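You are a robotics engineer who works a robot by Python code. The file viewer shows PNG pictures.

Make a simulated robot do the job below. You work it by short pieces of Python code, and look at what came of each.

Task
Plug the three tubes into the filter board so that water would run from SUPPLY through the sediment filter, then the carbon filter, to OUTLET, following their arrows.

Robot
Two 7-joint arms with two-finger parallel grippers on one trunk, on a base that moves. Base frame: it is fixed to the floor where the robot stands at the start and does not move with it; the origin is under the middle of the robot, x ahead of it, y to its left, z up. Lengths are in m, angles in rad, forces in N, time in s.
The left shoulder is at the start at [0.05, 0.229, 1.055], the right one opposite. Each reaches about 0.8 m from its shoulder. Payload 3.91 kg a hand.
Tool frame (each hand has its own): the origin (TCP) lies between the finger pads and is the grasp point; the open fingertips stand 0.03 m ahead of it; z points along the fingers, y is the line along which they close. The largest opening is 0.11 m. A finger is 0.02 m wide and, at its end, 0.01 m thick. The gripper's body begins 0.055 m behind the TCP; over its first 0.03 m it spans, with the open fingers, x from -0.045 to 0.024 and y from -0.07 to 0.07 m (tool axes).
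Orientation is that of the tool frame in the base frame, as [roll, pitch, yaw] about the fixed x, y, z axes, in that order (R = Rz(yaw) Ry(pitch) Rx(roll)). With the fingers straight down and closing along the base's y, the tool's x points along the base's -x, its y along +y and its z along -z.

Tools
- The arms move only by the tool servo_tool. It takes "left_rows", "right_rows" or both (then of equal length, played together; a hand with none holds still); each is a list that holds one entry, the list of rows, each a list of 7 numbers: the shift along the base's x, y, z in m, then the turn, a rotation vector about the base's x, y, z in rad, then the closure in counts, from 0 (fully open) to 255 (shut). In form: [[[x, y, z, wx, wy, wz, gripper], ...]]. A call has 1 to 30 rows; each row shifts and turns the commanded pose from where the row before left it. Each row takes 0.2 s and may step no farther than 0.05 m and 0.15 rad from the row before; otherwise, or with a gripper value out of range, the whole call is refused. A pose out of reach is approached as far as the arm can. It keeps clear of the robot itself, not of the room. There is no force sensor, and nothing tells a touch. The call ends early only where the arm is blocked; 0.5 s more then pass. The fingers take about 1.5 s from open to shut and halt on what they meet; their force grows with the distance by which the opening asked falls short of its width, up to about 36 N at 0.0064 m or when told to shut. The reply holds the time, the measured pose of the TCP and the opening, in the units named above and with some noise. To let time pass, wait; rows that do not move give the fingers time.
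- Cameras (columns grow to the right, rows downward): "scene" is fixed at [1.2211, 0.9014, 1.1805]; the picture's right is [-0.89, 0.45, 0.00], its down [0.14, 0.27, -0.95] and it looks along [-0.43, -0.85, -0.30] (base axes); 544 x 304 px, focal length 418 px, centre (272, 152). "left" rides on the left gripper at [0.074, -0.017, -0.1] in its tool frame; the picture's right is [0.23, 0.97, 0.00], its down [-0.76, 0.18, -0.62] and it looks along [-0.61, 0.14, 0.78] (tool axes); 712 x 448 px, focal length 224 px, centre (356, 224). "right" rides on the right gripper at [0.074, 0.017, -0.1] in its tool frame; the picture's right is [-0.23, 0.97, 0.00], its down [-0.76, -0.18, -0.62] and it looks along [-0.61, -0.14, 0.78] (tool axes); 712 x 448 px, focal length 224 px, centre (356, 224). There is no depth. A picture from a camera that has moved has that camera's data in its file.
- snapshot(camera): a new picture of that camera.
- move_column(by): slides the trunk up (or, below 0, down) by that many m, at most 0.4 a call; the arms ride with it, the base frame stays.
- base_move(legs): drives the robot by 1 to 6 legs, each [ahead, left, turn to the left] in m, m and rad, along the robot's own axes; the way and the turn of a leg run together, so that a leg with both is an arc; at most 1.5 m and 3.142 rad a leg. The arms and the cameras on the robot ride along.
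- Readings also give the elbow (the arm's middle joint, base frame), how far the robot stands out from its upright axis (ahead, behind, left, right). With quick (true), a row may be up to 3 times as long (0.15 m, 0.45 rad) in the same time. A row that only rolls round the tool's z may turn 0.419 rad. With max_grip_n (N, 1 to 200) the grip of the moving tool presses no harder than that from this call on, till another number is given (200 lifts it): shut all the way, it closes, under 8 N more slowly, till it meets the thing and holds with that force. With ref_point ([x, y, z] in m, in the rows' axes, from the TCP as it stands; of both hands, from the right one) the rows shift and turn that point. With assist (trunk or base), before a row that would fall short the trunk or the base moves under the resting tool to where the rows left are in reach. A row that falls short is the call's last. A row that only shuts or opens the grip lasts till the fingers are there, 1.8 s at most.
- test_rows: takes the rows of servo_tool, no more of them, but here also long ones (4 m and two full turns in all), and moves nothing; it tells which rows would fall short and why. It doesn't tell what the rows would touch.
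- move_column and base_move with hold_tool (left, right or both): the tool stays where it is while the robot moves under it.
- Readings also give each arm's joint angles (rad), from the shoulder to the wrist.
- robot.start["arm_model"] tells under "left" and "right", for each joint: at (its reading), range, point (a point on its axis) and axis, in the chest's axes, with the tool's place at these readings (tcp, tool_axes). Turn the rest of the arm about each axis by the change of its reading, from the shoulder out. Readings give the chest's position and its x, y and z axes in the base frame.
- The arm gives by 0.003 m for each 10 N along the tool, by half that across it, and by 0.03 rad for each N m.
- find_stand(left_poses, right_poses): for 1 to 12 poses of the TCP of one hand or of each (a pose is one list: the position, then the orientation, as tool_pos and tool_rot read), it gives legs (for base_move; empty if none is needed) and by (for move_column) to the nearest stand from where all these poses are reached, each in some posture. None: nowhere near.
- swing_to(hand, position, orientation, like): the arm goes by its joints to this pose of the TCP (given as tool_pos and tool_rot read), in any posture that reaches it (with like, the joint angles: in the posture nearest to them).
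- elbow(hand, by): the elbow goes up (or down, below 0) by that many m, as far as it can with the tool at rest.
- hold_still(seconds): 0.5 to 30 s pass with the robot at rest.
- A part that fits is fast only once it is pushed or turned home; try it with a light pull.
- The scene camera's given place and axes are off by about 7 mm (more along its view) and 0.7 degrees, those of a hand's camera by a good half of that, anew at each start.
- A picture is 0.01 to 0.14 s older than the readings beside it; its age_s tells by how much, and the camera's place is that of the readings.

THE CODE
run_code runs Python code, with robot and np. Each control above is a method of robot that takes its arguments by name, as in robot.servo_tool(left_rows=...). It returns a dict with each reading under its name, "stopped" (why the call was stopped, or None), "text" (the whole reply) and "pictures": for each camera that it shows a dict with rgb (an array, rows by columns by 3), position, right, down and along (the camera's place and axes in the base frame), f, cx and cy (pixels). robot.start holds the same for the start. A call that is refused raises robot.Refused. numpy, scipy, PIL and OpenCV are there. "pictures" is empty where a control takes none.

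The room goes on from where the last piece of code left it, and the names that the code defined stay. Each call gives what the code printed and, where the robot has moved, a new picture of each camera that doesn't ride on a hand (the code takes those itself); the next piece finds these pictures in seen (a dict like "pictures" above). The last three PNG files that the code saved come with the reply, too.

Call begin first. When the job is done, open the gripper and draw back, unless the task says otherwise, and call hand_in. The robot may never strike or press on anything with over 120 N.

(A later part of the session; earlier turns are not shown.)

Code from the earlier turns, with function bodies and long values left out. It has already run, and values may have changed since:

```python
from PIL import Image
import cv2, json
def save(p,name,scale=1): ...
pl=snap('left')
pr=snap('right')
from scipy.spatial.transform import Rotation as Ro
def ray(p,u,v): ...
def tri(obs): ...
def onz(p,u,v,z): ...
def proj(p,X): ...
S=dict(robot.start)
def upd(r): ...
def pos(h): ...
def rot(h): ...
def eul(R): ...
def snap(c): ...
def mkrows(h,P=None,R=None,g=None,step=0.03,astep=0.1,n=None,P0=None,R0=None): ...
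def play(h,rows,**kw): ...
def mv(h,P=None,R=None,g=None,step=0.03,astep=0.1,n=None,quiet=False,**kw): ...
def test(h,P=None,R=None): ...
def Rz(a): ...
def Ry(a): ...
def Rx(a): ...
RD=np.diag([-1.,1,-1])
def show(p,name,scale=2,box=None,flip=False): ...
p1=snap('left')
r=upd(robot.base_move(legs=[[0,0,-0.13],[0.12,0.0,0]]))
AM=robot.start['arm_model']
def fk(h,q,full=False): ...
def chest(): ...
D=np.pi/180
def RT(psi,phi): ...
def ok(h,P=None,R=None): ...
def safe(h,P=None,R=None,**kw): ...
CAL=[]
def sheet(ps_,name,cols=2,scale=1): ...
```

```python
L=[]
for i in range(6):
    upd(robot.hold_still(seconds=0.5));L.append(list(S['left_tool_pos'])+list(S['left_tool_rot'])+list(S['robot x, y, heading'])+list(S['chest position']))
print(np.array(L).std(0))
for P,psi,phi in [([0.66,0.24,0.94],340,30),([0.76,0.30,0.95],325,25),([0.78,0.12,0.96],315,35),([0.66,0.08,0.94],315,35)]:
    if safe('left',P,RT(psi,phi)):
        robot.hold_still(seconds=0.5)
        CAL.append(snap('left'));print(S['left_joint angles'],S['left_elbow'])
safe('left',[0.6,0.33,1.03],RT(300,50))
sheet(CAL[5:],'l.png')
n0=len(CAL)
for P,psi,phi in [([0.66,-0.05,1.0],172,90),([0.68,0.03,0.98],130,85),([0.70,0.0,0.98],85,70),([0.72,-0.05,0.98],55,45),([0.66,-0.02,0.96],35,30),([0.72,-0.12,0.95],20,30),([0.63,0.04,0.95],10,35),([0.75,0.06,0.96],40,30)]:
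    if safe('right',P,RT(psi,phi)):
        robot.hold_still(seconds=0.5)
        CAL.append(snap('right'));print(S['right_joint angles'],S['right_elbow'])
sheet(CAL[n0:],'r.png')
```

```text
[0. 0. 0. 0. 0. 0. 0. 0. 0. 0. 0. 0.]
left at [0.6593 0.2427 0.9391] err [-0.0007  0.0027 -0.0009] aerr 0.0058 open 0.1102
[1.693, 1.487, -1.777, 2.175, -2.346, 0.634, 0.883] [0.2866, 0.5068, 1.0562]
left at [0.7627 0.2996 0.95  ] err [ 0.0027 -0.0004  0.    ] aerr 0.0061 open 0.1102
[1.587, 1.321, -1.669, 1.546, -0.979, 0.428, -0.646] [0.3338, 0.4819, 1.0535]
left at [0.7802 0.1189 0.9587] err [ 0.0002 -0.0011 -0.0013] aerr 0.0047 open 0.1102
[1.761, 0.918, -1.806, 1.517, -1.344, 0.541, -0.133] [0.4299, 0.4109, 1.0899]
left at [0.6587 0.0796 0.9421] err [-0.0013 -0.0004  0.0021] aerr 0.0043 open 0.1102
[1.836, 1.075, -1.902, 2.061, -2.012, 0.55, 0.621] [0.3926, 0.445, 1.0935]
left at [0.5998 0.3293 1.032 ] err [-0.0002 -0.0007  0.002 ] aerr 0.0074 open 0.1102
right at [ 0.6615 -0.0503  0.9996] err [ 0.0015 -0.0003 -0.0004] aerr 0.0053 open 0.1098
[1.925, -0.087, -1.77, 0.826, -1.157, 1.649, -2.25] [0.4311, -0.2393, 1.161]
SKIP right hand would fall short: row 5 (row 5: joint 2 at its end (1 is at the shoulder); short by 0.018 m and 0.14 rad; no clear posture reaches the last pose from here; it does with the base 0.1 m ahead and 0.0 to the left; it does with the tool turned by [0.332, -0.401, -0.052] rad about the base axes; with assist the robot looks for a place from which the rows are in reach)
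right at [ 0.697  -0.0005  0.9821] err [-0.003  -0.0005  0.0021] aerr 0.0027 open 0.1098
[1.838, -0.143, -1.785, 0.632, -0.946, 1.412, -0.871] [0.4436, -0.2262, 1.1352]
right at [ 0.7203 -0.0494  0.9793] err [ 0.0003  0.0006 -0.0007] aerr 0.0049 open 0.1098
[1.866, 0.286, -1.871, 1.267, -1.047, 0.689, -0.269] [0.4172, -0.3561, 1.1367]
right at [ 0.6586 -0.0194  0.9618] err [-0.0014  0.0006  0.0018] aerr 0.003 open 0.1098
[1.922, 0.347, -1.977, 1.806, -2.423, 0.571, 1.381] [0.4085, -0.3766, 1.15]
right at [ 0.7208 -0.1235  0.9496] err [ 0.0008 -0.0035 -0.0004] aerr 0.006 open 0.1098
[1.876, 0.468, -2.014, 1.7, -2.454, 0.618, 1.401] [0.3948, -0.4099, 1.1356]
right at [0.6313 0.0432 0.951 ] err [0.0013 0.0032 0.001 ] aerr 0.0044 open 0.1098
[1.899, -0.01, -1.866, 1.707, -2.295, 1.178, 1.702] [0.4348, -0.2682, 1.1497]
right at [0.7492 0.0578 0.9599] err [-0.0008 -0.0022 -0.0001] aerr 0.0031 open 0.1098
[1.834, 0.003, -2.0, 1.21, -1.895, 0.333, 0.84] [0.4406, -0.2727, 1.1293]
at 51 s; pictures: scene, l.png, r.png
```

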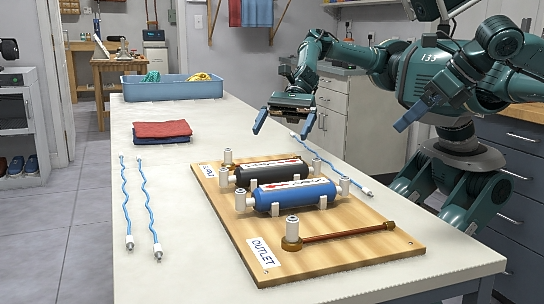

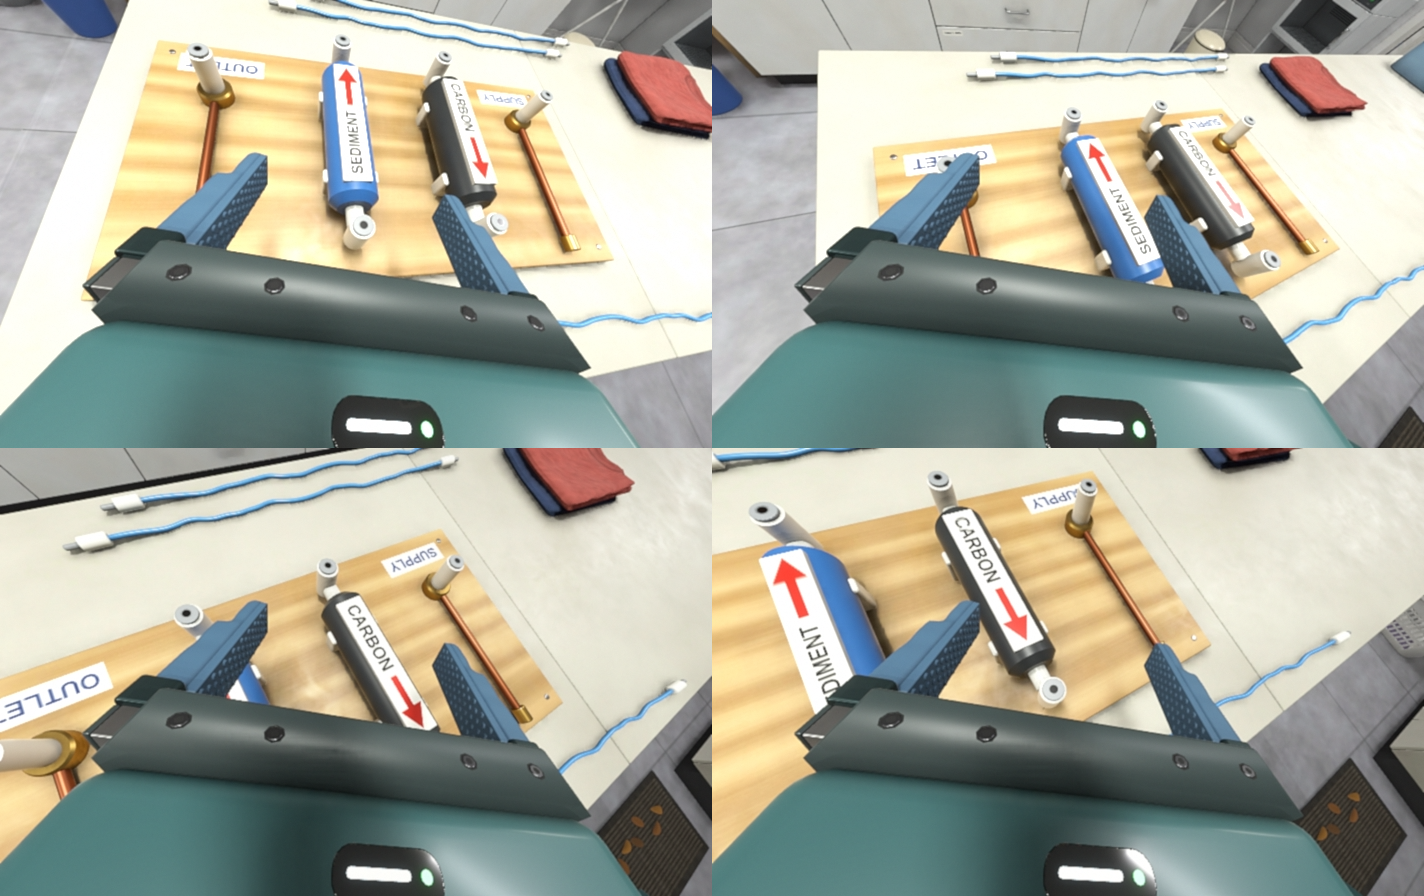

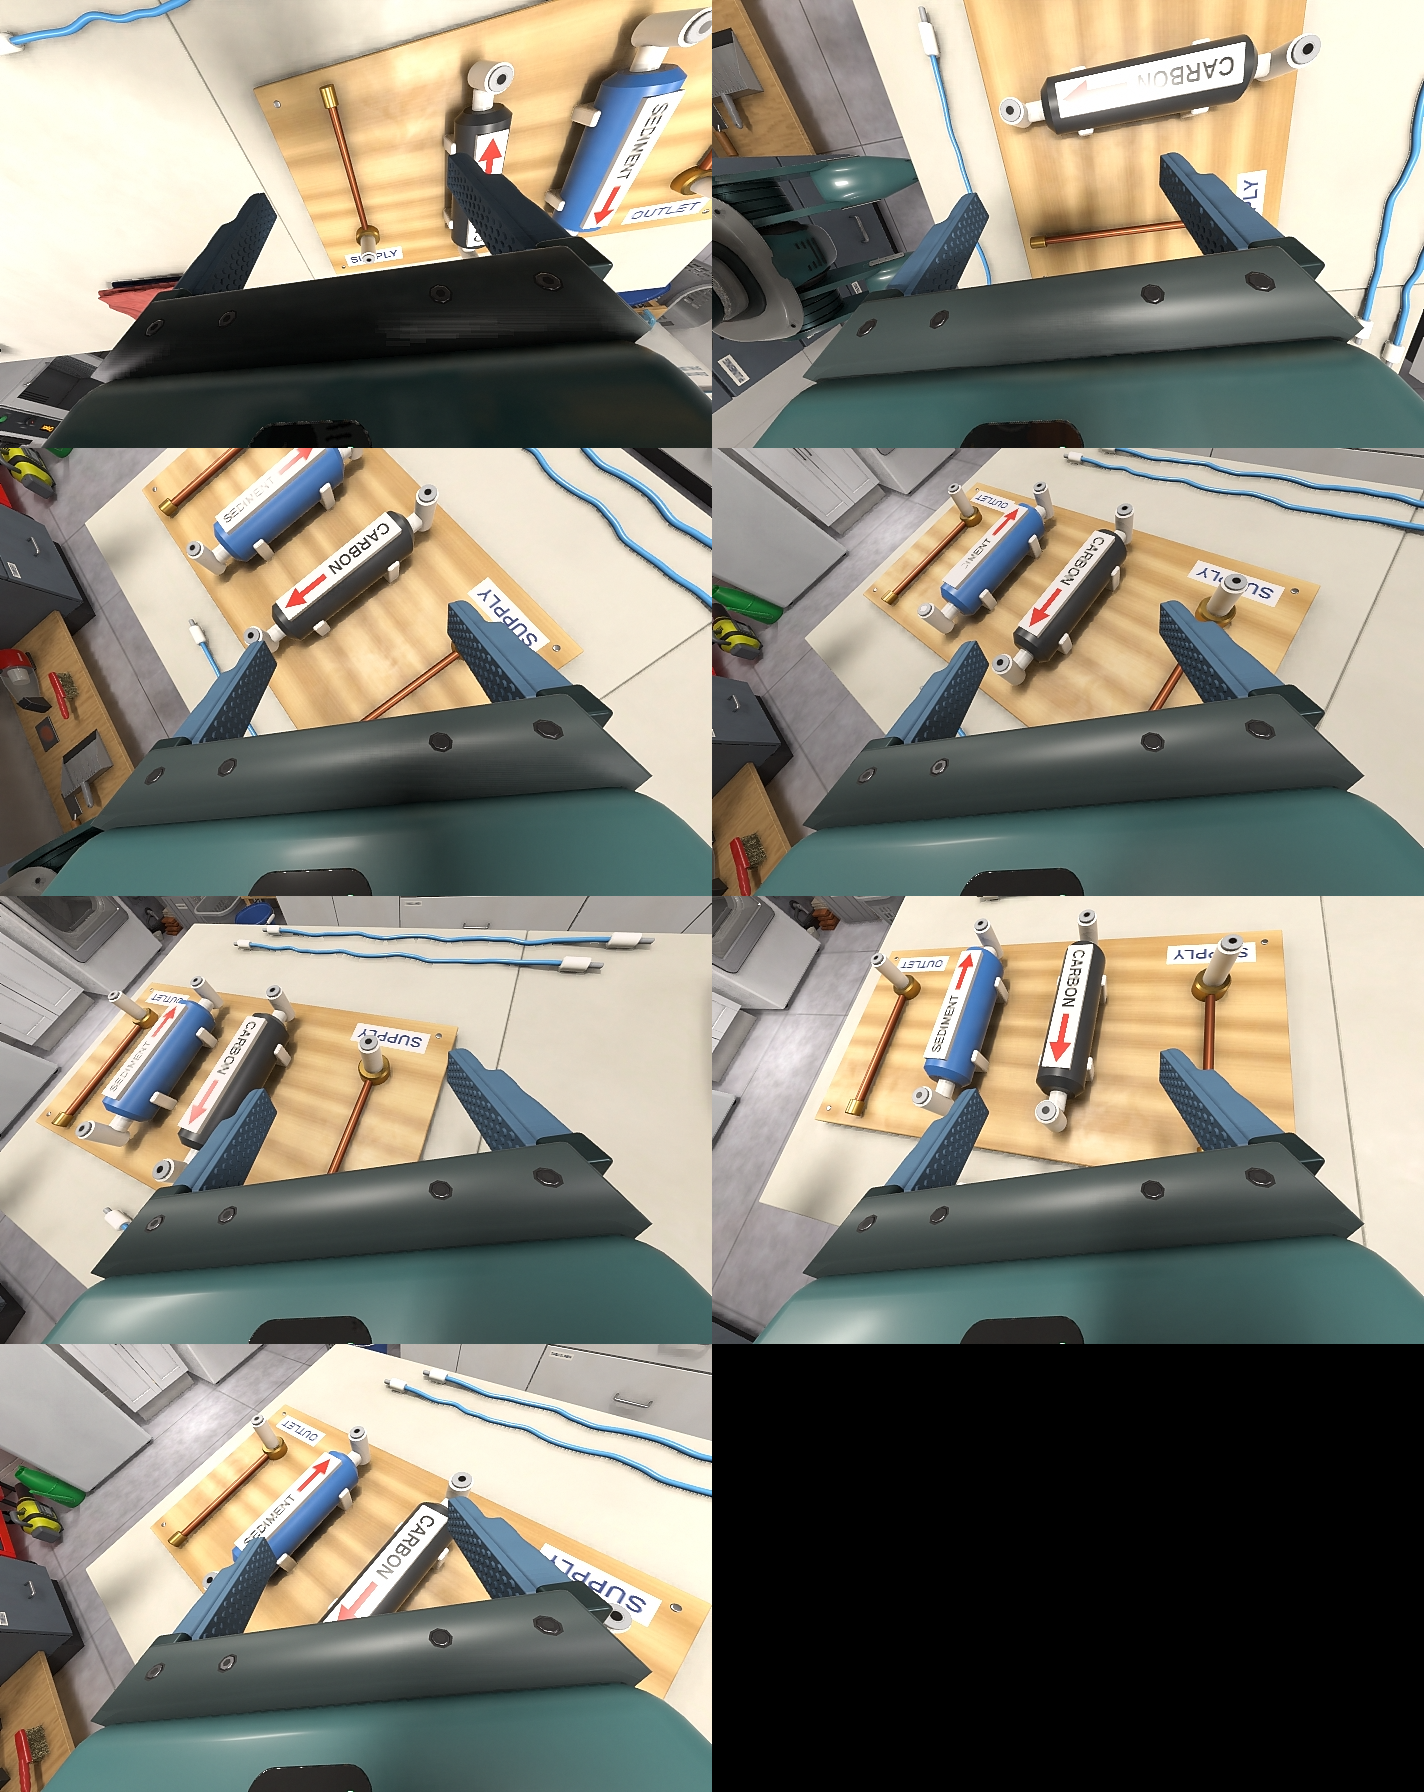

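```python
from scipy import ndimage as ndi
from scipy.optimize import least_squares
init={0:dict(cn=(277,113),sn=(431,149)),1:dict(cn=(238,21),sn=(356,181),cf=(81,200)),2:dict(cn=(416,21),sn=(373,193),sf=(108,142)),
3:dict(cf=(274,7),sf=(176,108),cn=(452,160),sn=(377,263)),4:dict(out=(44,181),sf=(204,89),cf=(314,59),sup=(418,59),cn=(429,201)),
5:dict(out=(198,51),sf=(343,41),cf=(444,58),sup=(547,95),sn=(364,226),cn=(498,223)),6:dict(sf=(362,113),cf=(449,106),sup=(538,121),cn=(559,260)),
7:dict(sf=(186,165),cf=(327,118),sup=(457,115)),8:dict(sf=(51,63),cf=(226,30),sup=(376,38),cn=(341,241)),
9:dict(cn=(502,75),sn=(697,25)),10:dict(cn=(298,110),cf=(594,49)),11:dict(sn=(193,101),cn=(253,187),cf=(428,44)),
12:dict(out=(242,40),sf=(328,38),cf=(412,61),sup=(524,133),cn=(290,215)),13:dict(out=(113,99),sf=(197,85),cf=(275,94),sup=(371,145),sn=(85,233),cn=(163,272)),
14:dict(out=(165,62),sf=(269,27),cf=(375,19),sup=(520,47),sn=(208,199),cn=(333,214)),15:dict(out=(258,74),sf=(357,88),cf=(461,134))}
def blob(p,u,v,rad=4,up=6):
    g=p['rgb'].astype(float).mean(2)
    W=12
    pa=cv2.getRectSubPix(g.astype(np.float32),(2*W+1,2*W+1),(float(round(u)),float(round(v))))
    pu=cv2.resize(pa,None,fx=up,fy=up,interpolation=cv2.INTER_CUBIC)
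    yy,xx=np.mgrid[:pu.shape[0],:pu.shape[1]]
    X=(xx+.5)/up-.5-W+round(u);Y=(yy+.5)/up-.5-W+round(v)
    near=np.hypot(X-u,Y-v)<rad*0.6
    i=np.argmin(np.where(near,pu,999));mn=pu.flat[i]
    ring=(np.hypot(X-X.flat[i],Y-Y.flat[i])<rad*1.6)
    bg=np.percentile(pu[ring],70)
    for fr in (0.5,0.4,0.3,0.2):
        lab,n=ndi.label(pu<mn+fr*(bg-mn));m=lab==lab.flat[i]
        if np.hypot(X-X.flat[i],Y-Y.flat[i])[m].max()<rad*1.5: break
    w=np.where(m,mn+fr*(bg-mn)-pu,0)**0.5
    return np.array([(w*X).sum()/w.sum(),(w*Y).sum()/w.sum()]),m.sum()/up/up
names=['sup','cn','cf','sn','sf','out']
X0={n:tri([(CAL[i],*init[i][n]) for i in init if n in init[i]])[0] for n in names}
print(X0)
OBS=[];tiles=[]
for i in init:
    for n,(u,v) in init[i].items():
        p=CAL[i];z=(X0[n]-p['position'])@p['along']
        c,a=blob(p,u,v,rad=max(2.8,0.0045*224/z*1.15))
        OBS.append((i,n,c))
        t=cv2.getRectSubPix(p['rgb'],(33,33),(float(c[0]),float(c[1])));t=cv2.resize(t,None,fx=4,fy=4,interpolation=cv2.INTER_CUBIC)
        cv2.drawMarker(t,(66,66),(255,0,0),0,7,1);cv2.putText(t,f'{i}{n}',(2,12),0,0.45,(255,0,0),1);tiles.append(t)
def tilesheet(tiles,name,cols=10):
    tiles=list(tiles)
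    while len(tiles)%cols: tiles.append(np.zeros_like(tiles[0]))
    Image.fromarray(np.vstack([np.hstack(tiles[i:i+cols]) for i in range(0,len(tiles),cols)])).save(name)
tilesheet(tiles,'t.png')
```

```text
{'sup': array([ 0.8259, -0.0972,  0.8764]), 'cn': array([0.6562, 0.08  , 0.8771]), 'cf': array([0.8964, 0.0467, 0.8759]), 'sn': array([0.6734, 0.217 , 0.8781]), 'sf': array([0.9138, 0.1854, 0.8772]), 'out': array([0.8849, 0.3416, 0.878 ])}
at 51 s; pictures: t.png
```

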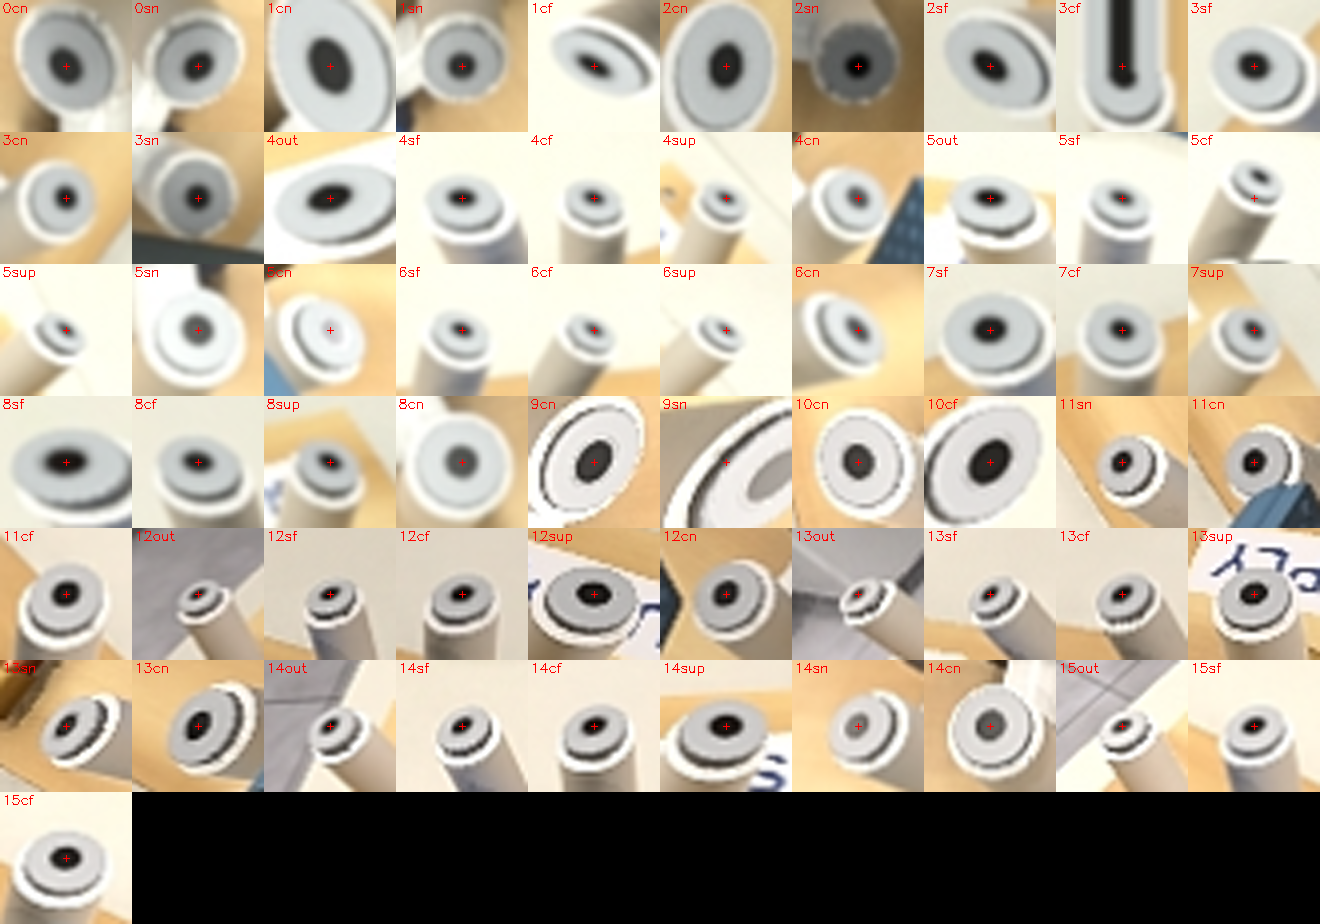

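```python
OBS=[o for o in OBS if (o[0],o[1]) not in [(3,'cf'),(5,'cf'),(9,'sn')]]
def nominal(p):
    Rc=np.array([p['right'],p['down'],p['along']]).T
    return p['tR'].T@(p['position']-p['tp']),p['tR'].T@Rc
NOM={}
for h in('left','right'):
    l=[nominal(p) for p in CAL if p['cam']==h]
    print(h,np.mean([a for a,b in l],0),np.std([a for a,b in l],0),np.std([b for a,b in l],0).max())
    NOM[h]=(np.mean([a for a,b in l],0),Ro.from_matrix([b for a,b in l]).mean().as_matrix())
def ba(CAL,OBS,sp=0.0007,sr=0.002,fitf=False,verbose=True):
    N=len(CAL)
    def unpack(x):
        m={h:(NOM[h][0]+x[6*i:6*i+3],NOM[h][1]@Ro.from_rotvec(x[6*i+3:6*i+6]).as_matrix()) for i,h in enumerate(('left','right'))}
        X={n:x[12+3*i:15+3*i] for i,n in enumerate(names)}
        return m,X,x[32:].reshape(N,6),x[30:32]
    def res(x):
        m,X,dp,df=unpack(x);r=[]
        dR=Ro.from_rotvec(dp[:,3:]).as_matrix()
        for i,n,c in OBS:
            p=CAL[i];t,Rc=m[p['cam']];R=dR[i]@p['tR'];P=p['tp']+dp[i,:3]
            d=(R@Rc).T@(X[n]-P-R@t);f=p['f']+df[int(p['cam']=='right')]
            r+=list((np.array([356,224])+f*d[:2]/d[2]-c)/0.25)
        r+=list((dp[:,:3]/sp).ravel())+list((dp[:,3:]/sr).ravel())
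        r+=list(x[0:3]/0.004)+list(x[3:6]/0.007)+list(x[6:9]/0.004)+list(x[9:12]/0.007)+list(df/(3 if fitf else 0.01))
        return np.array(r)
    x0=np.concatenate([np.zeros(12),*[X0[n] for n in names],np.zeros(2+6*N)])
    s=least_squares(res,x0,x_scale=1e-3)
    m,X,dp,df=unpack(s.x)
    sd=np.sqrt(np.diag(np.linalg.inv(s.jac.T@s.jac)))
    if verbose:
        print('cost',2*s.cost,'px rms',0.25*np.std(s.fun[:2*len(OBS)]),'pose rms',dp.std(0),'df',df)
        print(s.x[:12]);print(sd[:12]);print(X);print(sd[12:30])
    return m,X,dp
MNT,PORT,dp=ba(CAL,OBS,fitf=True)
MNT,PORT,dp=ba(CAL,OBS)
print(dp)
```

```text
left [ 0.0744 -0.0161 -0.1008] [0.0012 0.0008 0.0009] 0.0013361619407016004
right [ 0.0734  0.017  -0.1007] [0.0011 0.0015 0.0007] 0.0021038692445651606
cost 52.579422751082454 px rms 0.08806693034472045 pose rms [0.0004 0.0005 0.0004 0.0006 0.0009 0.001 ] df [1.0319 0.697 ]
[-0.002   0.0004  0.0021 -0.0067 -0.0048 -0.0056 -0.006   0.0004  0.0056  0.0028 -0.0005 -0.0118]
[0.0008 0.0006 0.0011 0.002  0.0017 0.0017 0.001  0.0008 0.0016 0.0028 0.0022 0.0019]
{'sup': array([ 0.8279, -0.0943,  0.8723]), 'cn': array([0.6577, 0.0792, 0.873 ]), 'cf': array([0.8966, 0.0488, 0.8727]), 'sn': array([0.6753, 0.2184, 0.8732]), 'sf': array([0.9143, 0.1881, 0.8731]), 'out': array([0.8838, 0.344 , 0.8733])}
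[0.0007 0.0005 0.001  0.0005 0.0003 0.0009 0.0007 0.0004 0.001  0.0006 0.0004 0.001  0.0007 0.0004 0.001  0.0009 0.0007 0.0011]
cost 53.76073153039339 px rms 0.08936275221453718 pose rms [0.0004 0.0005 0.0004 0.0006 0.0009 0.001 ] df [0.0001 0.    ]
[-0.0025  0.0006  0.0027 -0.0071 -0.005  -0.0053 -0.0061  0.0001  0.006   0.0023  0.0005 -0.0116]
[0.0007 0.0006 0.0009 0.0019 0.0017 0.0017 0.0008 0.0007 0.0009 0.0022 0.0018 0.0019]
{'sup': array([ 0.8278, -0.0944,  0.8725]), 'cn': array([0.6576, 0.0792, 0.8731]), 'cf': array([0.8966, 0.0487, 0.8728]), 'sn': array([0.6753, 0.2184, 0.8732]), 'sf': array([0.9143, 0.1881, 0.8732]), 'out': array([0.8838, 0.3439, 0.8734])}
[0.0007 0.0005 0.001  0.0005 0.0003 0.0009 0.0007 0.0004 0.001  0.0006 0.0004 0.001  0.0007 0.0004 0.001  0.0009 0.0007 0.0011]
[[-0.0002 -0.0001  0.0001 -0.      0.0002 -0.0002]
 [ 0.0004 -0.      0.0003 -0.0002 -0.0005  0.0004]
 [-0.0005  0.0001 -0.0001  0.0003  0.0006  0.0011]
 [ 0.0001  0.0001 -0.0012  0.0009 -0.0004  0.0008]
 [-0.      0.0011 -0.      0.0007 -0.0001  0.0015]
 [ 0.0002 -0.0002  0.0004  0.0007  0.001  -0.002 ]
 [ 0.0007 -0.0004 -0.0001 -0.0001 -0.0012  0.0007]
 [-0.0003 -0.0002  0.0009 -0.0011 -0.0004 -0.0004]
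 [-0.0003 -0.0002  0.     -0.0001  0.0002 -0.001 ]
 [-0.0005  0.0001 -0.0001 -0.      0.0005  0.0005]
 [ 0.0003 -0.0006 -0.     -0.0006 -0.0005  0.0002]
 [-0.0006 -0.0003  0.0002  0.0009  0.0015  0.0002]
 [ 0.0009 -0.0009  0.0004  0.0001 -0.0022  0.0007]
 [-0.0003  0.0005  0.0001 -0.001   0.0011  0.0016]
 [-0.0002  0.0001 -0.0003 -0.0001  0.     -0.0008]
 [ 0.0003  0.001  -0.0005  0.0006  0.0004 -0.0013]]
at 51 s; pictures: none, as the robot has not moved
```

```python
NOMT={'left':np.array([0.074,-0.017,-0.1]),'right':np.array([0.074,0.017,-0.1])}
for p in CAL: p['tp_r']=p['tp'];p['tR_r']=p['tR']
def frompic(p):
    h=p['cam'];Rc=Ro.from_matrix(np.array([p['right'],p['down'],p['along']]).T).as_matrix()
    R=Rc@NOM[h][1].T
    return p['position']-R@NOM[h][0],R
for w in (1,0.5):
    for p in CAL:
        P,R=frompic(p)
        p['tp']=w*P+(1-w)*p['tp_r'];p['tR']=Ro.from_matrix([R,p['tR_r']]).mean(weights=[w,1-w+1e-9]).as_matrix()
    print('w',w);m_,X_,dp=ba(CAL,OBS)
```

```text
w 1
cost 54.78045483135231 px rms 0.0868031324499821 pose rms [0.0003 0.0006 0.0005 0.0007 0.0006 0.0005] df [-0.  0.]
[-0.0024  0.0014  0.0023 -0.0061 -0.0045 -0.006  -0.0054 -0.0004  0.0054  0.0006  0.0004 -0.0117]
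[0.0007 0.0006 0.0009 0.0019 0.0017 0.0017 0.0008 0.0007 0.0009 0.0022 0.0018 0.0019]
{'sup': array([ 0.8266, -0.094 ,  0.8739]), 'cn': array([0.6568, 0.0791, 0.8742]), 'cf': array([0.8951, 0.0487, 0.8739]), 'sn': array([0.6744, 0.2178, 0.8743]), 'sf': array([0.9125, 0.1876, 0.8741]), 'out': array([0.8819, 0.3428, 0.8741])}
[0.0007 0.0005 0.001  0.0005 0.0003 0.0009 0.0007 0.0004 0.001  0.0006 0.0004 0.001  0.0007 0.0004 0.001  0.0009 0.0007 0.0011]
w 0.5
cost 35.11452220127644 px rms 0.07826877005385396 pose rms [0.0003 0.0004 0.0003 0.0005 0.0004 0.0006] df [0. 0.]
[-0.0024  0.001   0.0025 -0.0066 -0.0048 -0.0057 -0.0058 -0.0002  0.0057  0.0014  0.0005 -0.0116]
[0.0007 0.0006 0.0009 0.0019 0.0017 0.0017 0.0008 0.0007 0.0009 0.0022 0.0018 0.0019]
{'sup': array([ 0.8272, -0.0942,  0.8732]), 'cn': array([0.6572, 0.0792, 0.8736]), 'cf': array([0.8958, 0.0487, 0.8734]), 'sn': array([0.6748, 0.2181, 0.8738]), 'sf': array([0.9134, 0.1878, 0.8736]), 'out': array([0.8828, 0.3434, 0.8738])}
[0.0007 0.0005 0.001  0.0005 0.0003 0.0009 0.0007 0.0004 0.001  0.0006 0.0004 0.001  0.0007 0.0004 0.001  0.0009 0.0007 0.0011]
at 51 s; pictures: none, as the robot has not moved
```

```python
MNT,PORT=m_,X_
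def calib(p):
    h=p['cam'];t,Rc=MNT[h];R=p['tR']@Rc
    p['position']=p['tp']+p['tR']@t;p['right'],p['down'],p['along']=R.T
    return p
for i,p in enumerate(CAL):
    p['tp']=p['tp']+dp[i,:3];p['tR']=Ro.from_rotvec(dp[i,3:]).as_matrix()@p['tR'];calib(p)
def csnap(h):
    p=snap(h)
    P,R=frompic(p);p['tp_r']=p['tp'];p['tR_r']=p['tR']
    p['tp']=(P+p['tp'])/2;p['tR']=Ro.from_matrix([R,p['tR']]).mean().as_matrix()
    return calib(p)
def ortho(p,c,z,half=0.05,res=0.00025,ang=-0.127,halfy=None):
    # top view, up = table +u, left = table +v
    halfy=half if halfy is None else halfy
    a=np.arange(half,-half,-res);b=np.arange(halfy,-halfy,-res)
    eu=np.array([np.cos(ang),np.sin(ang),0]);ev=np.array([-np.sin(ang),np.cos(ang),0])
    X=np.array([c[0],c[1],z])+a[:,None,None]*eu+b[None,:,None]*ev
    d=X-p['position'];zz=d@p['along']
    u=p['cx']+p['f']*(d@p['right'])/zz;v=p['cy']+p['f']*(d@p['down'])/zz
    u[zz<=0]=-9
    return cv2.remap(p['rgb'],u.astype(np.float32),v.astype(np.float32),cv2.INTER_CUBIC)
EU=np.array([np.cos(.127),-np.sin(.127),0]);EV=np.array([np.sin(.127),np.cos(.127),0]);EZ=np.array([0,0,1.])
print('plugL',tri([(CAL[1],407,72),(CAL[2],446,160),(CAL[10],217,38),(CAL[11],197,185),(CAL[0],410,11)]))
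print('table corner',tri([(CAL[1],545,247),(CAL[11],85,75),(CAL[14],46,308)]))
print('board corner',tri([(CAL[0],619,141),(CAL[12],151,145),(CAL[14],103,224),(CAL[15],150,181)]))
tilesheet([ortho(CAL[i],[0.578,0.187],0.815,half=0.04,res=0.0002) for i in (0,1,2,3,10,11)],'t.png',3)
```

```text
plugL (array([0.5799, 0.1864, 0.8114]), array([0.0008, 0.0014, 0.0012, 0.0014, 0.001 ]))
table corner (array([0.5401, 0.5383, 0.7938]), array([0.0013, 0.0007, 0.0016]))
board corner (array([0.6662, 0.4555, 0.813 ]), array([0.0015, 0.0013, 0.0023, 0.0021]))
at 51 s; pictures: t.png
```

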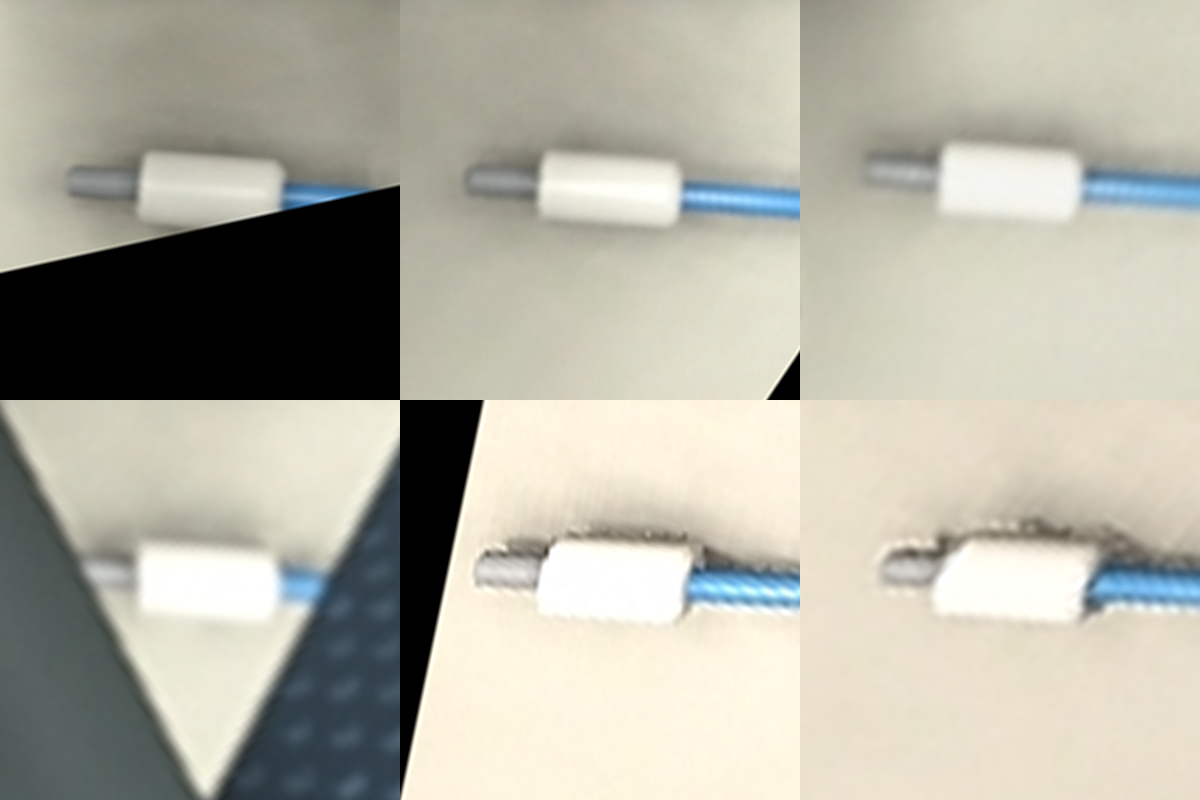

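```python
def ik(h,P,R,base,zc,q0=None,tries=4,seed=0):
    C=Rz(base[2]);c=np.array([base[0],base[1],zc]);Pl=C.T@(np.array(P)-c);Rl=C.T@R
    lo,hi=np.array(AM[h]['range']).T;mid=(lo+hi)/2;hw=(hi-lo)/2
    best=None;rng=np.random.default_rng(seed)
    for t in range(tries):
        q=np.array(S[h+'_joint angles'] if q0 is None else q0)
        if t: q=np.clip(q+rng.normal(0,0.7,7),lo+.05,hi-.05)
        for it in range(80):
            Pq,Rq,pts,axs=fk(h,q,True)
            e=np.r_[Pl-Pq,0.3*Ro.from_matrix(Rl@Rq.T).as_rotvec()]
            J=np.r_[np.cross(axs,Pq-pts).T,0.3*axs.T]
            Jp=J.T@np.linalg.inv(J@J.T+1e-4*np.eye(6))
            g=np.exp(-(q-lo)/0.25)-np.exp(-(hi-q)/0.25)
            dq=Jp@e+(np.eye(7)-Jp@J)@g*(0.4 if it<70 else 0)
            dq*=min(1,0.3/np.abs(dq).max());q=np.clip(q+dq,lo,hi)
        err=np.linalg.norm(e);mg=np.minimum(q-lo,hi-q).min()
        sc=mg if err<0.002 else -err
        if best is None or sc>best[0]: best=(sc,q.copy(),c+C@pts[3])
    return best
TA=-7.28
pL=np.array([0.580,0.186,0.835]);pR=np.array([0.497,-0.37,0.835])
b0=np.array(S['robot x, y, heading'])
for dv in (0,-0.05):
  b=b0+dv*np.r_[EV[:2],0]
  for zc in (1.05,1.15,1.25):
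    print(dv,zc,ik('left',pL,RT(-90+TA,118),b,zc,tries=2),'\n      ',ik('right',pR,RT(90+TA,118),b,zc,tries=2))
```

```text
0 1.05 (np.float64(0.36592985039770665), array([ 1.8631,  0.7163, -2.0918,  1.9173, -1.6662,  1.6412, -0.4071]), array([0.464 , 0.3577, 1.1111])) 
       (np.float64(0.34965365676548), array([ 1.8569,  0.832 , -2.0827,  1.9653, -1.7333,  1.6575, -0.4771]), array([ 0.3245, -0.4972,  1.1032]))
0 1.15 (np.float64(0.4323988933971581), array([ 1.5485,  0.6947, -2.0255,  1.8117, -1.8973,  1.5747, -0.3663]), array([0.4748, 0.3503, 1.1357])) 
       (np.float64(0.4308762828576289), array([ 1.5296,  0.8046, -2.0056,  1.8588, -1.9612,  1.5763, -0.4333]), array([ 0.3374, -0.4922,  1.1322]))
0 1.25 (np.float64(0.5274931967001091), array([ 1.2579,  0.6254, -1.9522,  1.6001, -2.0908,  1.4796, -0.3835]), array([0.4702, 0.3326, 1.1622])) 
       (np.float64(0.5439691753779139), array([ 1.2398,  0.7235, -1.9348,  1.6469, -2.1434,  1.4632, -0.4369]), array([ 0.3417, -0.4731,  1.1637]))
-0.05 1.05 (np.float64(0.3447295316999961), array([ 1.8461,  0.8732, -2.0721,  1.9346, -1.7549,  1.6624, -0.5253]), array([0.4323, 0.3477, 1.0986])) 
       (np.float64(0.3736986156458477), array([ 1.8718,  0.6704, -2.0971,  1.9416, -1.643 ,  1.6334, -0.362 ]), array([ 0.3529, -0.5128,  1.1156]))
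-0.05 1.15 (np.float64(0.43626040247792996), array([ 1.5189,  0.8426, -1.9873,  1.8287, -1.9725,  1.5709, -0.4805]), array([0.4433, 0.3391, 1.1305])) 
       (np.float64(0.43043488992596046), array([ 1.5571,  0.6515, -2.0395,  1.8356, -1.8827,  1.5767, -0.321 ]), array([ 0.3655, -0.5092,  1.1374]))
-0.05 1.25 (np.float64(0.5586584463352549), array([ 1.2326,  0.755 , -1.9157,  1.6171, -2.1442,  1.4485, -0.4789]), array([0.4442, 0.3183, 1.1644])) 
       (np.float64(0.5155491339494587), array([ 1.2633,  0.589 , -1.9691,  1.6239, -2.0862,  1.4916, -0.3429]), array([ 0.3637, -0.4919,  1.1615]))
at 51 s; pictures: none, as the robot has not moved
```

```python
def U(P): return np.array([(np.array(P)[:2]-np.array([0.5401,0.5383]))@EU[:2],np.array(P)[:2]@EV[:2]])
print('base',U(b0),{n:U(PORT[n]) for n in names})
def insP(n,R,h=0.016): return PORT[n]+EZ*h-R[:,2]*0.024
for dv in (0,0.12,0.25):
  b=b0+dv*np.r_[EV[:2],0]
  for zc in (1.05,1.15):
    for h,n,psis in (('left','sn',(-30,-60)),('right','sup',(30,60)),('left','out',(-30,-60)),('right','cn',(30,60))):
        print(dv,zc,h,n,[ (lambda r:(round(r[0],2),round(r[1][3],2),round(r[1][5],2)))(ik(h,insP(n,RT(ps_+TA,28)),RT(ps_+TA,28),b,zc,tries=1)) for ps_ in psis])
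```

```text
base [-0.3441 -0.0033] {'sup': array([0.3649, 0.0113]), 'cn': array([0.1743, 0.1618]), 'cf': array([0.4149, 0.1618]), 'sn': array([0.1742, 0.3019]), 'sf': array([0.4147, 0.302 ]), 'out': array([0.3647, 0.4524])}
0 1.05 left sn [(np.float64(0.47), np.float64(2.04), np.float64(0.33)), (np.float64(0.88), np.float64(1.63), np.float64(0.81))]
0 1.05 right sup [(np.float64(0.51), np.float64(1.22), np.float64(0.55)), (np.float64(0.65), np.float64(0.82), np.float64(0.67))]
0 1.05 left out [(np.float64(0.6), np.float64(0.64), np.float64(0.84)), (np.float64(-0.07), np.float64(0.03), np.float64(1.55))]
0 1.05 right cn [(np.float64(0.21), np.float64(1.7), np.float64(1.02)), (np.float64(0.56), np.float64(1.64), np.float64(0.62))]
0 1.15 left sn [(np.float64(0.56), np.float64(1.92), np.float64(-0.06)), (np.float64(1.0), np.float64(1.52), np.float64(0.72))]
0 1.15 right sup [(np.float64(0.29), np.float64(1.08), np.float64(0.47)), (np.float64(0.18), np.float64(0.6), np.float64(-0.58))]
0 1.15 left out [(np.float64(0.23), np.float64(0.26), np.float64(0.91)), (np.float64(-0.09), np.float64(0.03), np.float64(1.47))]
0 1.15 right cn [(np.float64(-0.0), np.float64(1.58), np.float64(0.97)), (np.float64(0.42), np.float64(1.52), np.float64(0.58))]
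0.12 1.05 left sn [(np.float64(0.31), np.float64(2.2), np.float64(0.67)), (np.float64(0.65), np.float64(1.87), np.float64(0.54))]
0.12 1.05 right sup [(np.float64(0.74), np.float64(1.35), np.float64(0.46)), (np.float64(0.83), np.float64(0.86), np.float64(0.82))]
0.12 1.05 left out [(np.float64(1.08), np.float64(1.13), np.float64(0.51)), (np.float64(-0.02), np.float64(0.03), np.float64(1.44))]
0.12 1.05 right cn [(np.float64(0.09), np.float64(2.01), np.float64(1.04)), (np.float64(0.65), np.float64(1.86), np.float64(0.51))]
0.12 1.15 left sn [(np.float64(0.41), np.float64(2.07), np.float64(0.77)), (np.float64(0.76), np.float64(1.75), np.float64(0.41))]
0.12 1.15 right sup [(np.float64(0.59), np.float64(1.22), np.float64(0.38)), (np.float64(0.17), np.float64(0.66), np.float64(-0.74))]
0.12 1.15 left out [(np.float64(0.95), np.float64(0.99), np.float64(0.42)), (np.float64(-0.03), np.float64(0.03), np.float64(1.36))]
0.12 1.15 right cn [(np.float64(-0.07), np.float64(1.9), np.float64(0.98)), (np.float64(0.66), np.float64(1.74), np.float64(0.48))]
0.25 1.05 left sn [(np.float64(0.16), np.float64(2.18), np.float64(1.03)), (np.float64(0.57), np.float64(1.95), np.float64(0.42))]
0.25 1.05 right sup [(np.float64(0.09), np.float64(1.29), np.float64(-0.15)), (np.float64(0.57), np.float64(0.6), np.float64(1.09))]
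0.25 1.05 left out [(np.float64(1.04), np.float64(1.35), np.float64(0.4)), (np.float64(0.71), np.float64(0.75), np.float64(0.97))]
0.25 1.05 right cn [(np.float64(0.22), np.float64(2.18), np.float64(0.98)), (np.float64(0.13), np.float64(1.93), np.float64(-0.13))]
0.25 1.15 left sn [(np.float64(-0.0), np.float64(2.05), np.float64(0.99)), (np.float64(0.46), np.float64(1.83), np.float64(-0.03))]
0.25 1.15 right sup [(np.float64(0.34), np.float64(1.16), np.float64(-0.14)), (np.float64(0.1), np.float64(0.13), np.float64(-1.18))]
0.25 1.15 left out [(np.float64(0.98), np.float64(1.22), np.float64(0.21)), (np.float64(0.46), np.float64(0.5), np.float64(0.99))]
0.25 1.15 right cn [(np.float64(0.09), np.float64(2.06), np.float64(0.97)), (np.float64(0.35), np.float64(1.81), np.float64(-0.1))]
at 51 s; pictures: none, as the robot has not moved
```

```python
def toolray(h,u,v):
    t,Rc=MNT[h];d=Rc@np.array([(u-356)/224.5,(v-224)/224.5,1]);return t,d/np.linalg.norm(d)
def ony(h,u,v,y):
    o,d=toolray(h,u,v);return o+d*(y-o[1])/d[1]
def tproj(h,X):
    t,Rc=MNT[h];d=Rc.T@(np.array(X)-t);return np.array([356,224])+224.5*d[:2]/d[2]
for u,v,y in [(533,312,-.055),(535,370,-.055),(889,393,.055),(865,435,.055)]: print(ony('left',u/2-.25,v/2-.25,y))
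for u,v,y in [(529,387,-.055),(553,431,-.055),(897,312,.055),(895,370,.055)]: print(ony('right',u/2-.25,v/2-.25,y))
safe('right',[0.62,-0.2,1.0],RT(70,70))
safe('right',[0.497,-0.37,0.90],RT(90+TA,118),g=150)
safe('left',[0.58,0.186,0.90],RT(-90+TA,118),g=150)
robot.hold_still(seconds=0.5)
a=csnap('left');b=csnap('right');show(a,'l.png');show(b,'r.png')
print(S['left_joint angles'],S['right_joint angles'],S['left_elbow'],S['right_elbow'])
```

```text
[ 0.0102 -0.055   0.0274]
[-0.0098 -0.055   0.0283]
[0.0115 0.055  0.0226]
[-0.0056  0.055   0.0228]
[ 0.0104 -0.055   0.0251]
[-0.0067 -0.055   0.025 ]
[0.0106 0.055  0.025 ]
[-0.0078  0.055   0.0251]
right at [ 0.6196 -0.2006  0.9973] err [-0.0004 -0.0006 -0.0027] aerr 0.0096 open 0.1098
right at [ 0.4982 -0.3666  0.8997] err [ 0.0012  0.0034 -0.0003] aerr 0.0093 open 0.0454
left at [0.5783 0.1871 0.8972] err [-0.0017  0.0011 -0.0028] aerr 0.0059 open 0.0456
[1.873, 0.764, -1.915, 1.925, -1.628, 1.808, -0.463] [2.131, 0.777, -2.239, 1.96, -1.543, 1.625, -0.543] [0.4515, 0.3749, 1.1217] [0.3123, -0.4824, 1.1721]
at 60 s; pictures: scene, l.png, r.png
```

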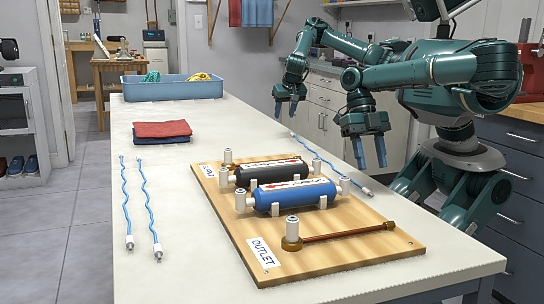

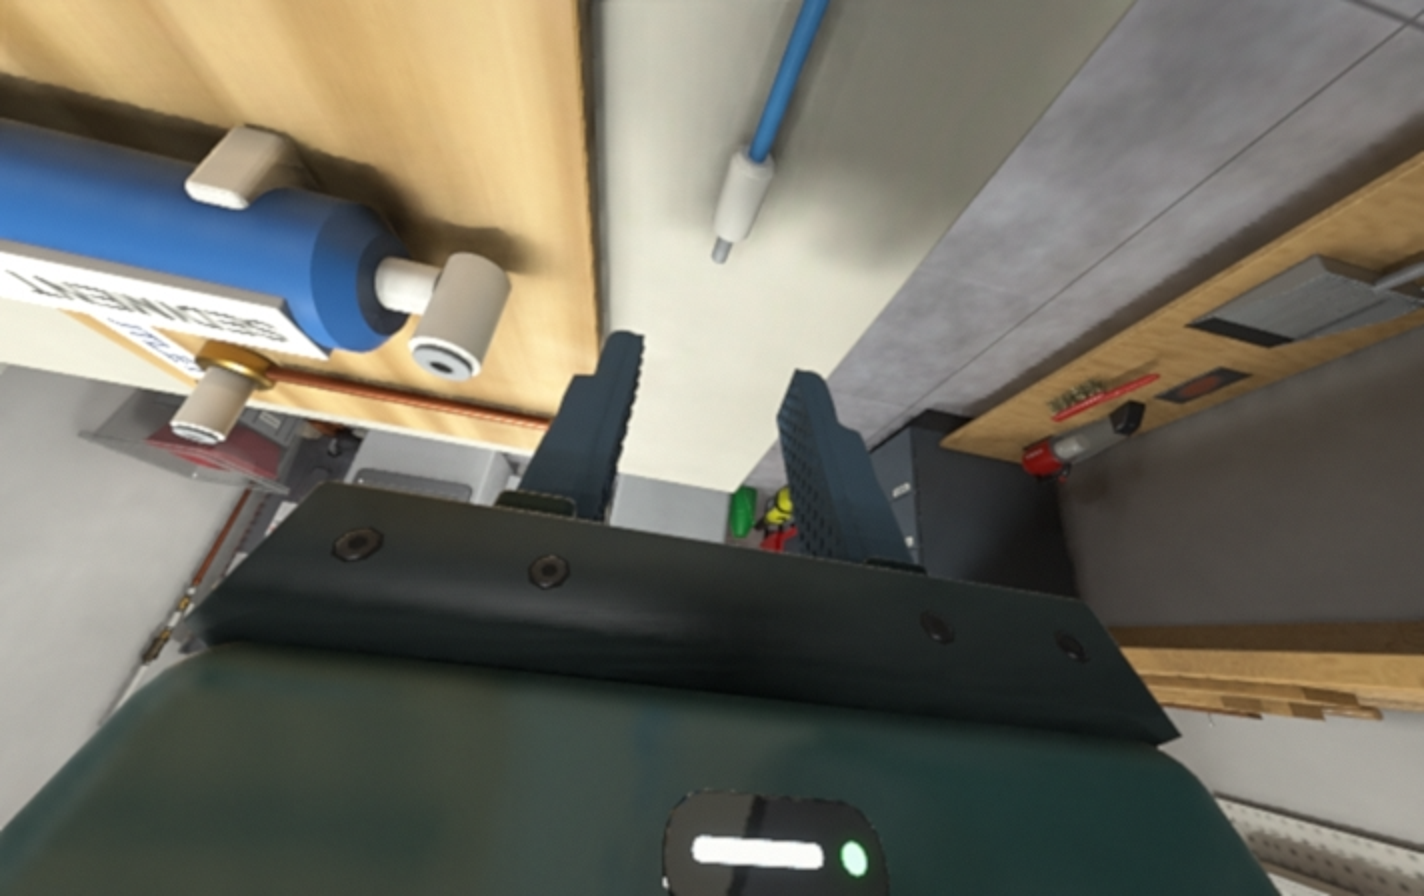

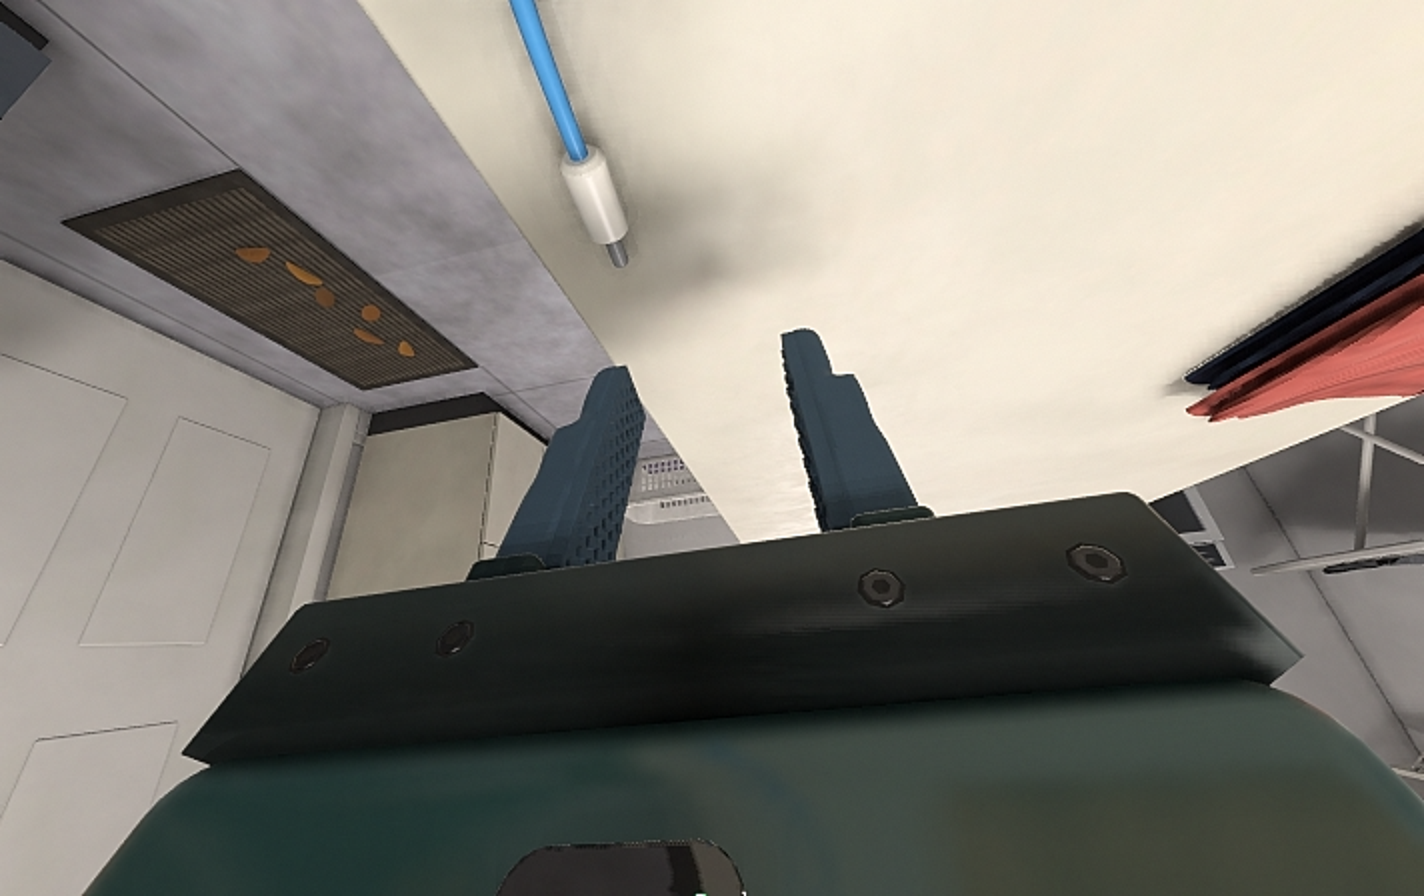

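```python
def projN(p,X):
    d=np.asarray(X)-p['position'];z=d@p['along']
    return np.stack([p['cx']+p['f']*(d@p['right'])/z,p['cy']+p['f']*(d@p['down'])/z],-1)
DIM=dict(rs=0.007,hl=0.014,rt=0.0032,st=0.014)
def contour(p,c,a,dim=DIM,parts=None):
    # returns list of (label, points3d, tangent3d)
    o=p['position'];v=o-c;s=v@a;w=v-s*a;dist=np.linalg.norm(w);w=w/dist;n=np.cross(a,w);out=[]
    rs,hl,rt,st=dim['rs'],dim['hl'],dim['rt'],dim['st']
    def sides(lbl,r,s0,s1,k):
        ca=r/dist;sa=np.sqrt(1-ca*ca)
        for sg in(1,-1):
            ss=np.linspace(s0,s1,k);out.append((lbl,c+ss[:,None]*a+r*(ca*w+sg*sa*n),np.tile(a,(k,1))))
    def arc(lbl,r,s0,sg,k,lim=1.0):
        th=np.linspace(-lim,lim,k)[:,None]
        out.append((lbl,c+s0*a+r*(sg*np.cos(th)*w+np.sin(th)*n),-sg*np.sin(th)*w+np.cos(th)*n))
    hide=(rs-rt)*max(0,(hl-s)/dist)
    sides('sleeve',rs,-hl+0.003,hl-0.003,10)
    if hide<st-0.003: sides('stem',rt,hl+hide+0.0015,hl+st-0.0015,6)
    sides('tube',rt,-hl-0.010,-hl-0.002-(rs-rt)*max(0,(s+hl)/dist),4)
    arc('tip',rt-0.0003,hl+st,1 if s<hl+st else -1,5,0.8)
    arc('front',rs-0.0005,hl,1,7,0.9)
    arc('back',rt,-hl,1,3,0.6) if s<-hl else arc('back',rs-0.0005,-hl,1,5,0.5)
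    return [x for x in out if parts is None or x[0] in parts]
def edges(p,cont,sr):
    im=p['rgb'].astype(np.float32);res=[]
    for lbl,X,T in cont:
        q=projN(p,X);t=projN(p,X+1e-4*T)-q;t/=np.linalg.norm(t,axis=1)[:,None];n=np.c_[-t[:,1],t[:,0]]
        ss=np.arange(-sr-0.5,sr+0.51,0.125)
        pr=0
        for k in(-0.7,0,0.7):
            Q=q[:,None]+ss[None,:,None]*n[:,None]+k*t[:,None]
            pr=pr+cv2.remap(im,Q[...,0].astype(np.float32),Q[...,1].astype(np.float32),cv2.INTER_CUBIC)/3
        g=np.linalg.norm(pr[:,8:]-pr[:,:-8],axis=2);s2=ss[4:-4]
        gw=g*np.exp(-0.5*(s2/sr)**2);i=gw.argmax(1)
        for j in range(len(q)):
            while 0<i[j]<len(s2)-1 and max(g[j,i[j]-1],g[j,i[j]+1])>g[j,i[j]]: i[j]+=1 if g[j,i[j]+1]>g[j,i[j]-1] else -1
        gm=g[np.arange(len(q)),i]
        wt=np.clip(gm/25,0,1)*((i>0)&(i<len(s2)-1))*((q[:,0]>2)&(q[:,0]<709)&(q[:,1]>2)&(q[:,1]<445))
        res.append((q+s2[i][:,None]*n,n,wt))
    return res
def fitplug(views,c0,a0,prior=None,parts=None,srs=(4,3,2,1.5,1.5),dim=DIM,freedim=False):
    c0=np.array(c0,float);a0=np.array(a0,float);a0/=np.linalg.norm(a0)
    b1=np.cross(a0,[0.3,0.5,0.8]);b1/=np.linalg.norm(b1);b2=np.cross(a0,b1)
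    def un(x):
        a=a0+x[3]*b1+x[4]*b2;d=dict(dim)
        if freedim:
            for k,kk in enumerate(('rs','hl','rt','st')): d[kk]=dim[kk]+x[5+k]
        return c0+x[:3],a/np.linalg.norm(a),d
    x=np.zeros(9 if freedim else 5)
    pa=parts if isinstance(parts,list) else [parts]*len(views)
    for sr in srs:
        c,a,d=un(x);C0=[contour(p,c,a,d,pp) for p,pp in zip(views,pa)];E=[edges(p,cc,sr) for p,cc in zip(views,C0)]
        def res(x):
            c,a,d=un(x);r=[]
            for p,e,pp,cc0 in zip(views,E,pa,C0):
                cc=contour(p,c,a,d,pp)
                if len(cc)!=len(cc0): cc=cc0
                for (l,X,T),(q,n,w) in zip(cc,e): r.append(((projN(p,X)-q)*n).sum(1)*w/0.4)
            r=np.concatenate(r);r=np.sign(r)*np.sqrt(np.log1p(r*r))
            return np.r_[r,x[:3]/0.02,x[3:5]/0.5,prior(c,a) if prior else []]
        s=least_squares(res,x,x_scale=np.r_[[1e-3]*3,.02,.02,[1e-3]*(len(x)-5)]);x=s.x
    c,a,d=un(x)
    if freedim: print(d)
    return c,a,float(np.sqrt(np.mean(s.fun**2)))
def overlay(p,c,a,half=40,sc=6,extra=(),dim=DIM,ctr=None):
    q=np.round(proj(p,c+0.006*a) if ctr is None else ctr)
    t=cv2.getRectSubPix(p['rgb'],(2*half+1,2*half+1),(float(q[0]),float(q[1])));t=cv2.resize(t,None,fx=sc,fy=sc,interpolation=cv2.INTER_CUBIC)
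    def dots(X,col):
        for u in (projN(p,X)-q+half+.5)*sc-.5: cv2.circle(t,(int(round(u[0])),int(round(u[1]))),1,col,-1)
    if c is not None:
        for l,X,T in contour(p,c,a,dim): dots(X,(255,0,0))
    for X in extra: dots(np.atleast_2d(X),(0,200,0))
    return t
flat=lambda c,a:[a[2]/0.01]
V=[a,CAL[1],CAL[2],CAL[10],CAL[11]]
cL,aL,e=fitplug(V,[0.580,0.186,0.809],EV,flat,freedim=True);print(cL,aL,e)
tilesheet([overlay(p,cL,aL) for p in V],'t.png',3)
print(onz(b,595/2,198/2,cL[2]),tri([(b,595/2,198/2),(CAL[7],678,238),(CAL[8],631,189),(CAL[4],614,160)]))
```

```text
Traceback (most recent call last):
  File "code16", line 77, in <module>
    cL,aL,e=fitplug(V,[0.580,0.186,0.809],EV,flat,freedim=True);print(cL,aL,e)
            ~~~~~~~^^^^^^^^^^^^^^^^^^^^^^^^^^^^^^^^^^^^^^^^^^^^
  File "code16", line 62, in fitplug
    s=least_squares(res,x,x_scale=np.r_[[1e-3]*3,.02,.02,[1e-3]*(len(x)-5)]);x=s.x
  File "code16", line 59, in res
    for (l,X,T),(q,n,w) in zip(cc,e): r.append(((projN(p,X)-q)*n).sum(1)*w/0.4)
                                                 ~~~~~~~~~~^~
ValueError: operands could not be broadcast together with shapes (5,2) (3,2)
at 60 s; pictures: none, as the robot has not moved
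```

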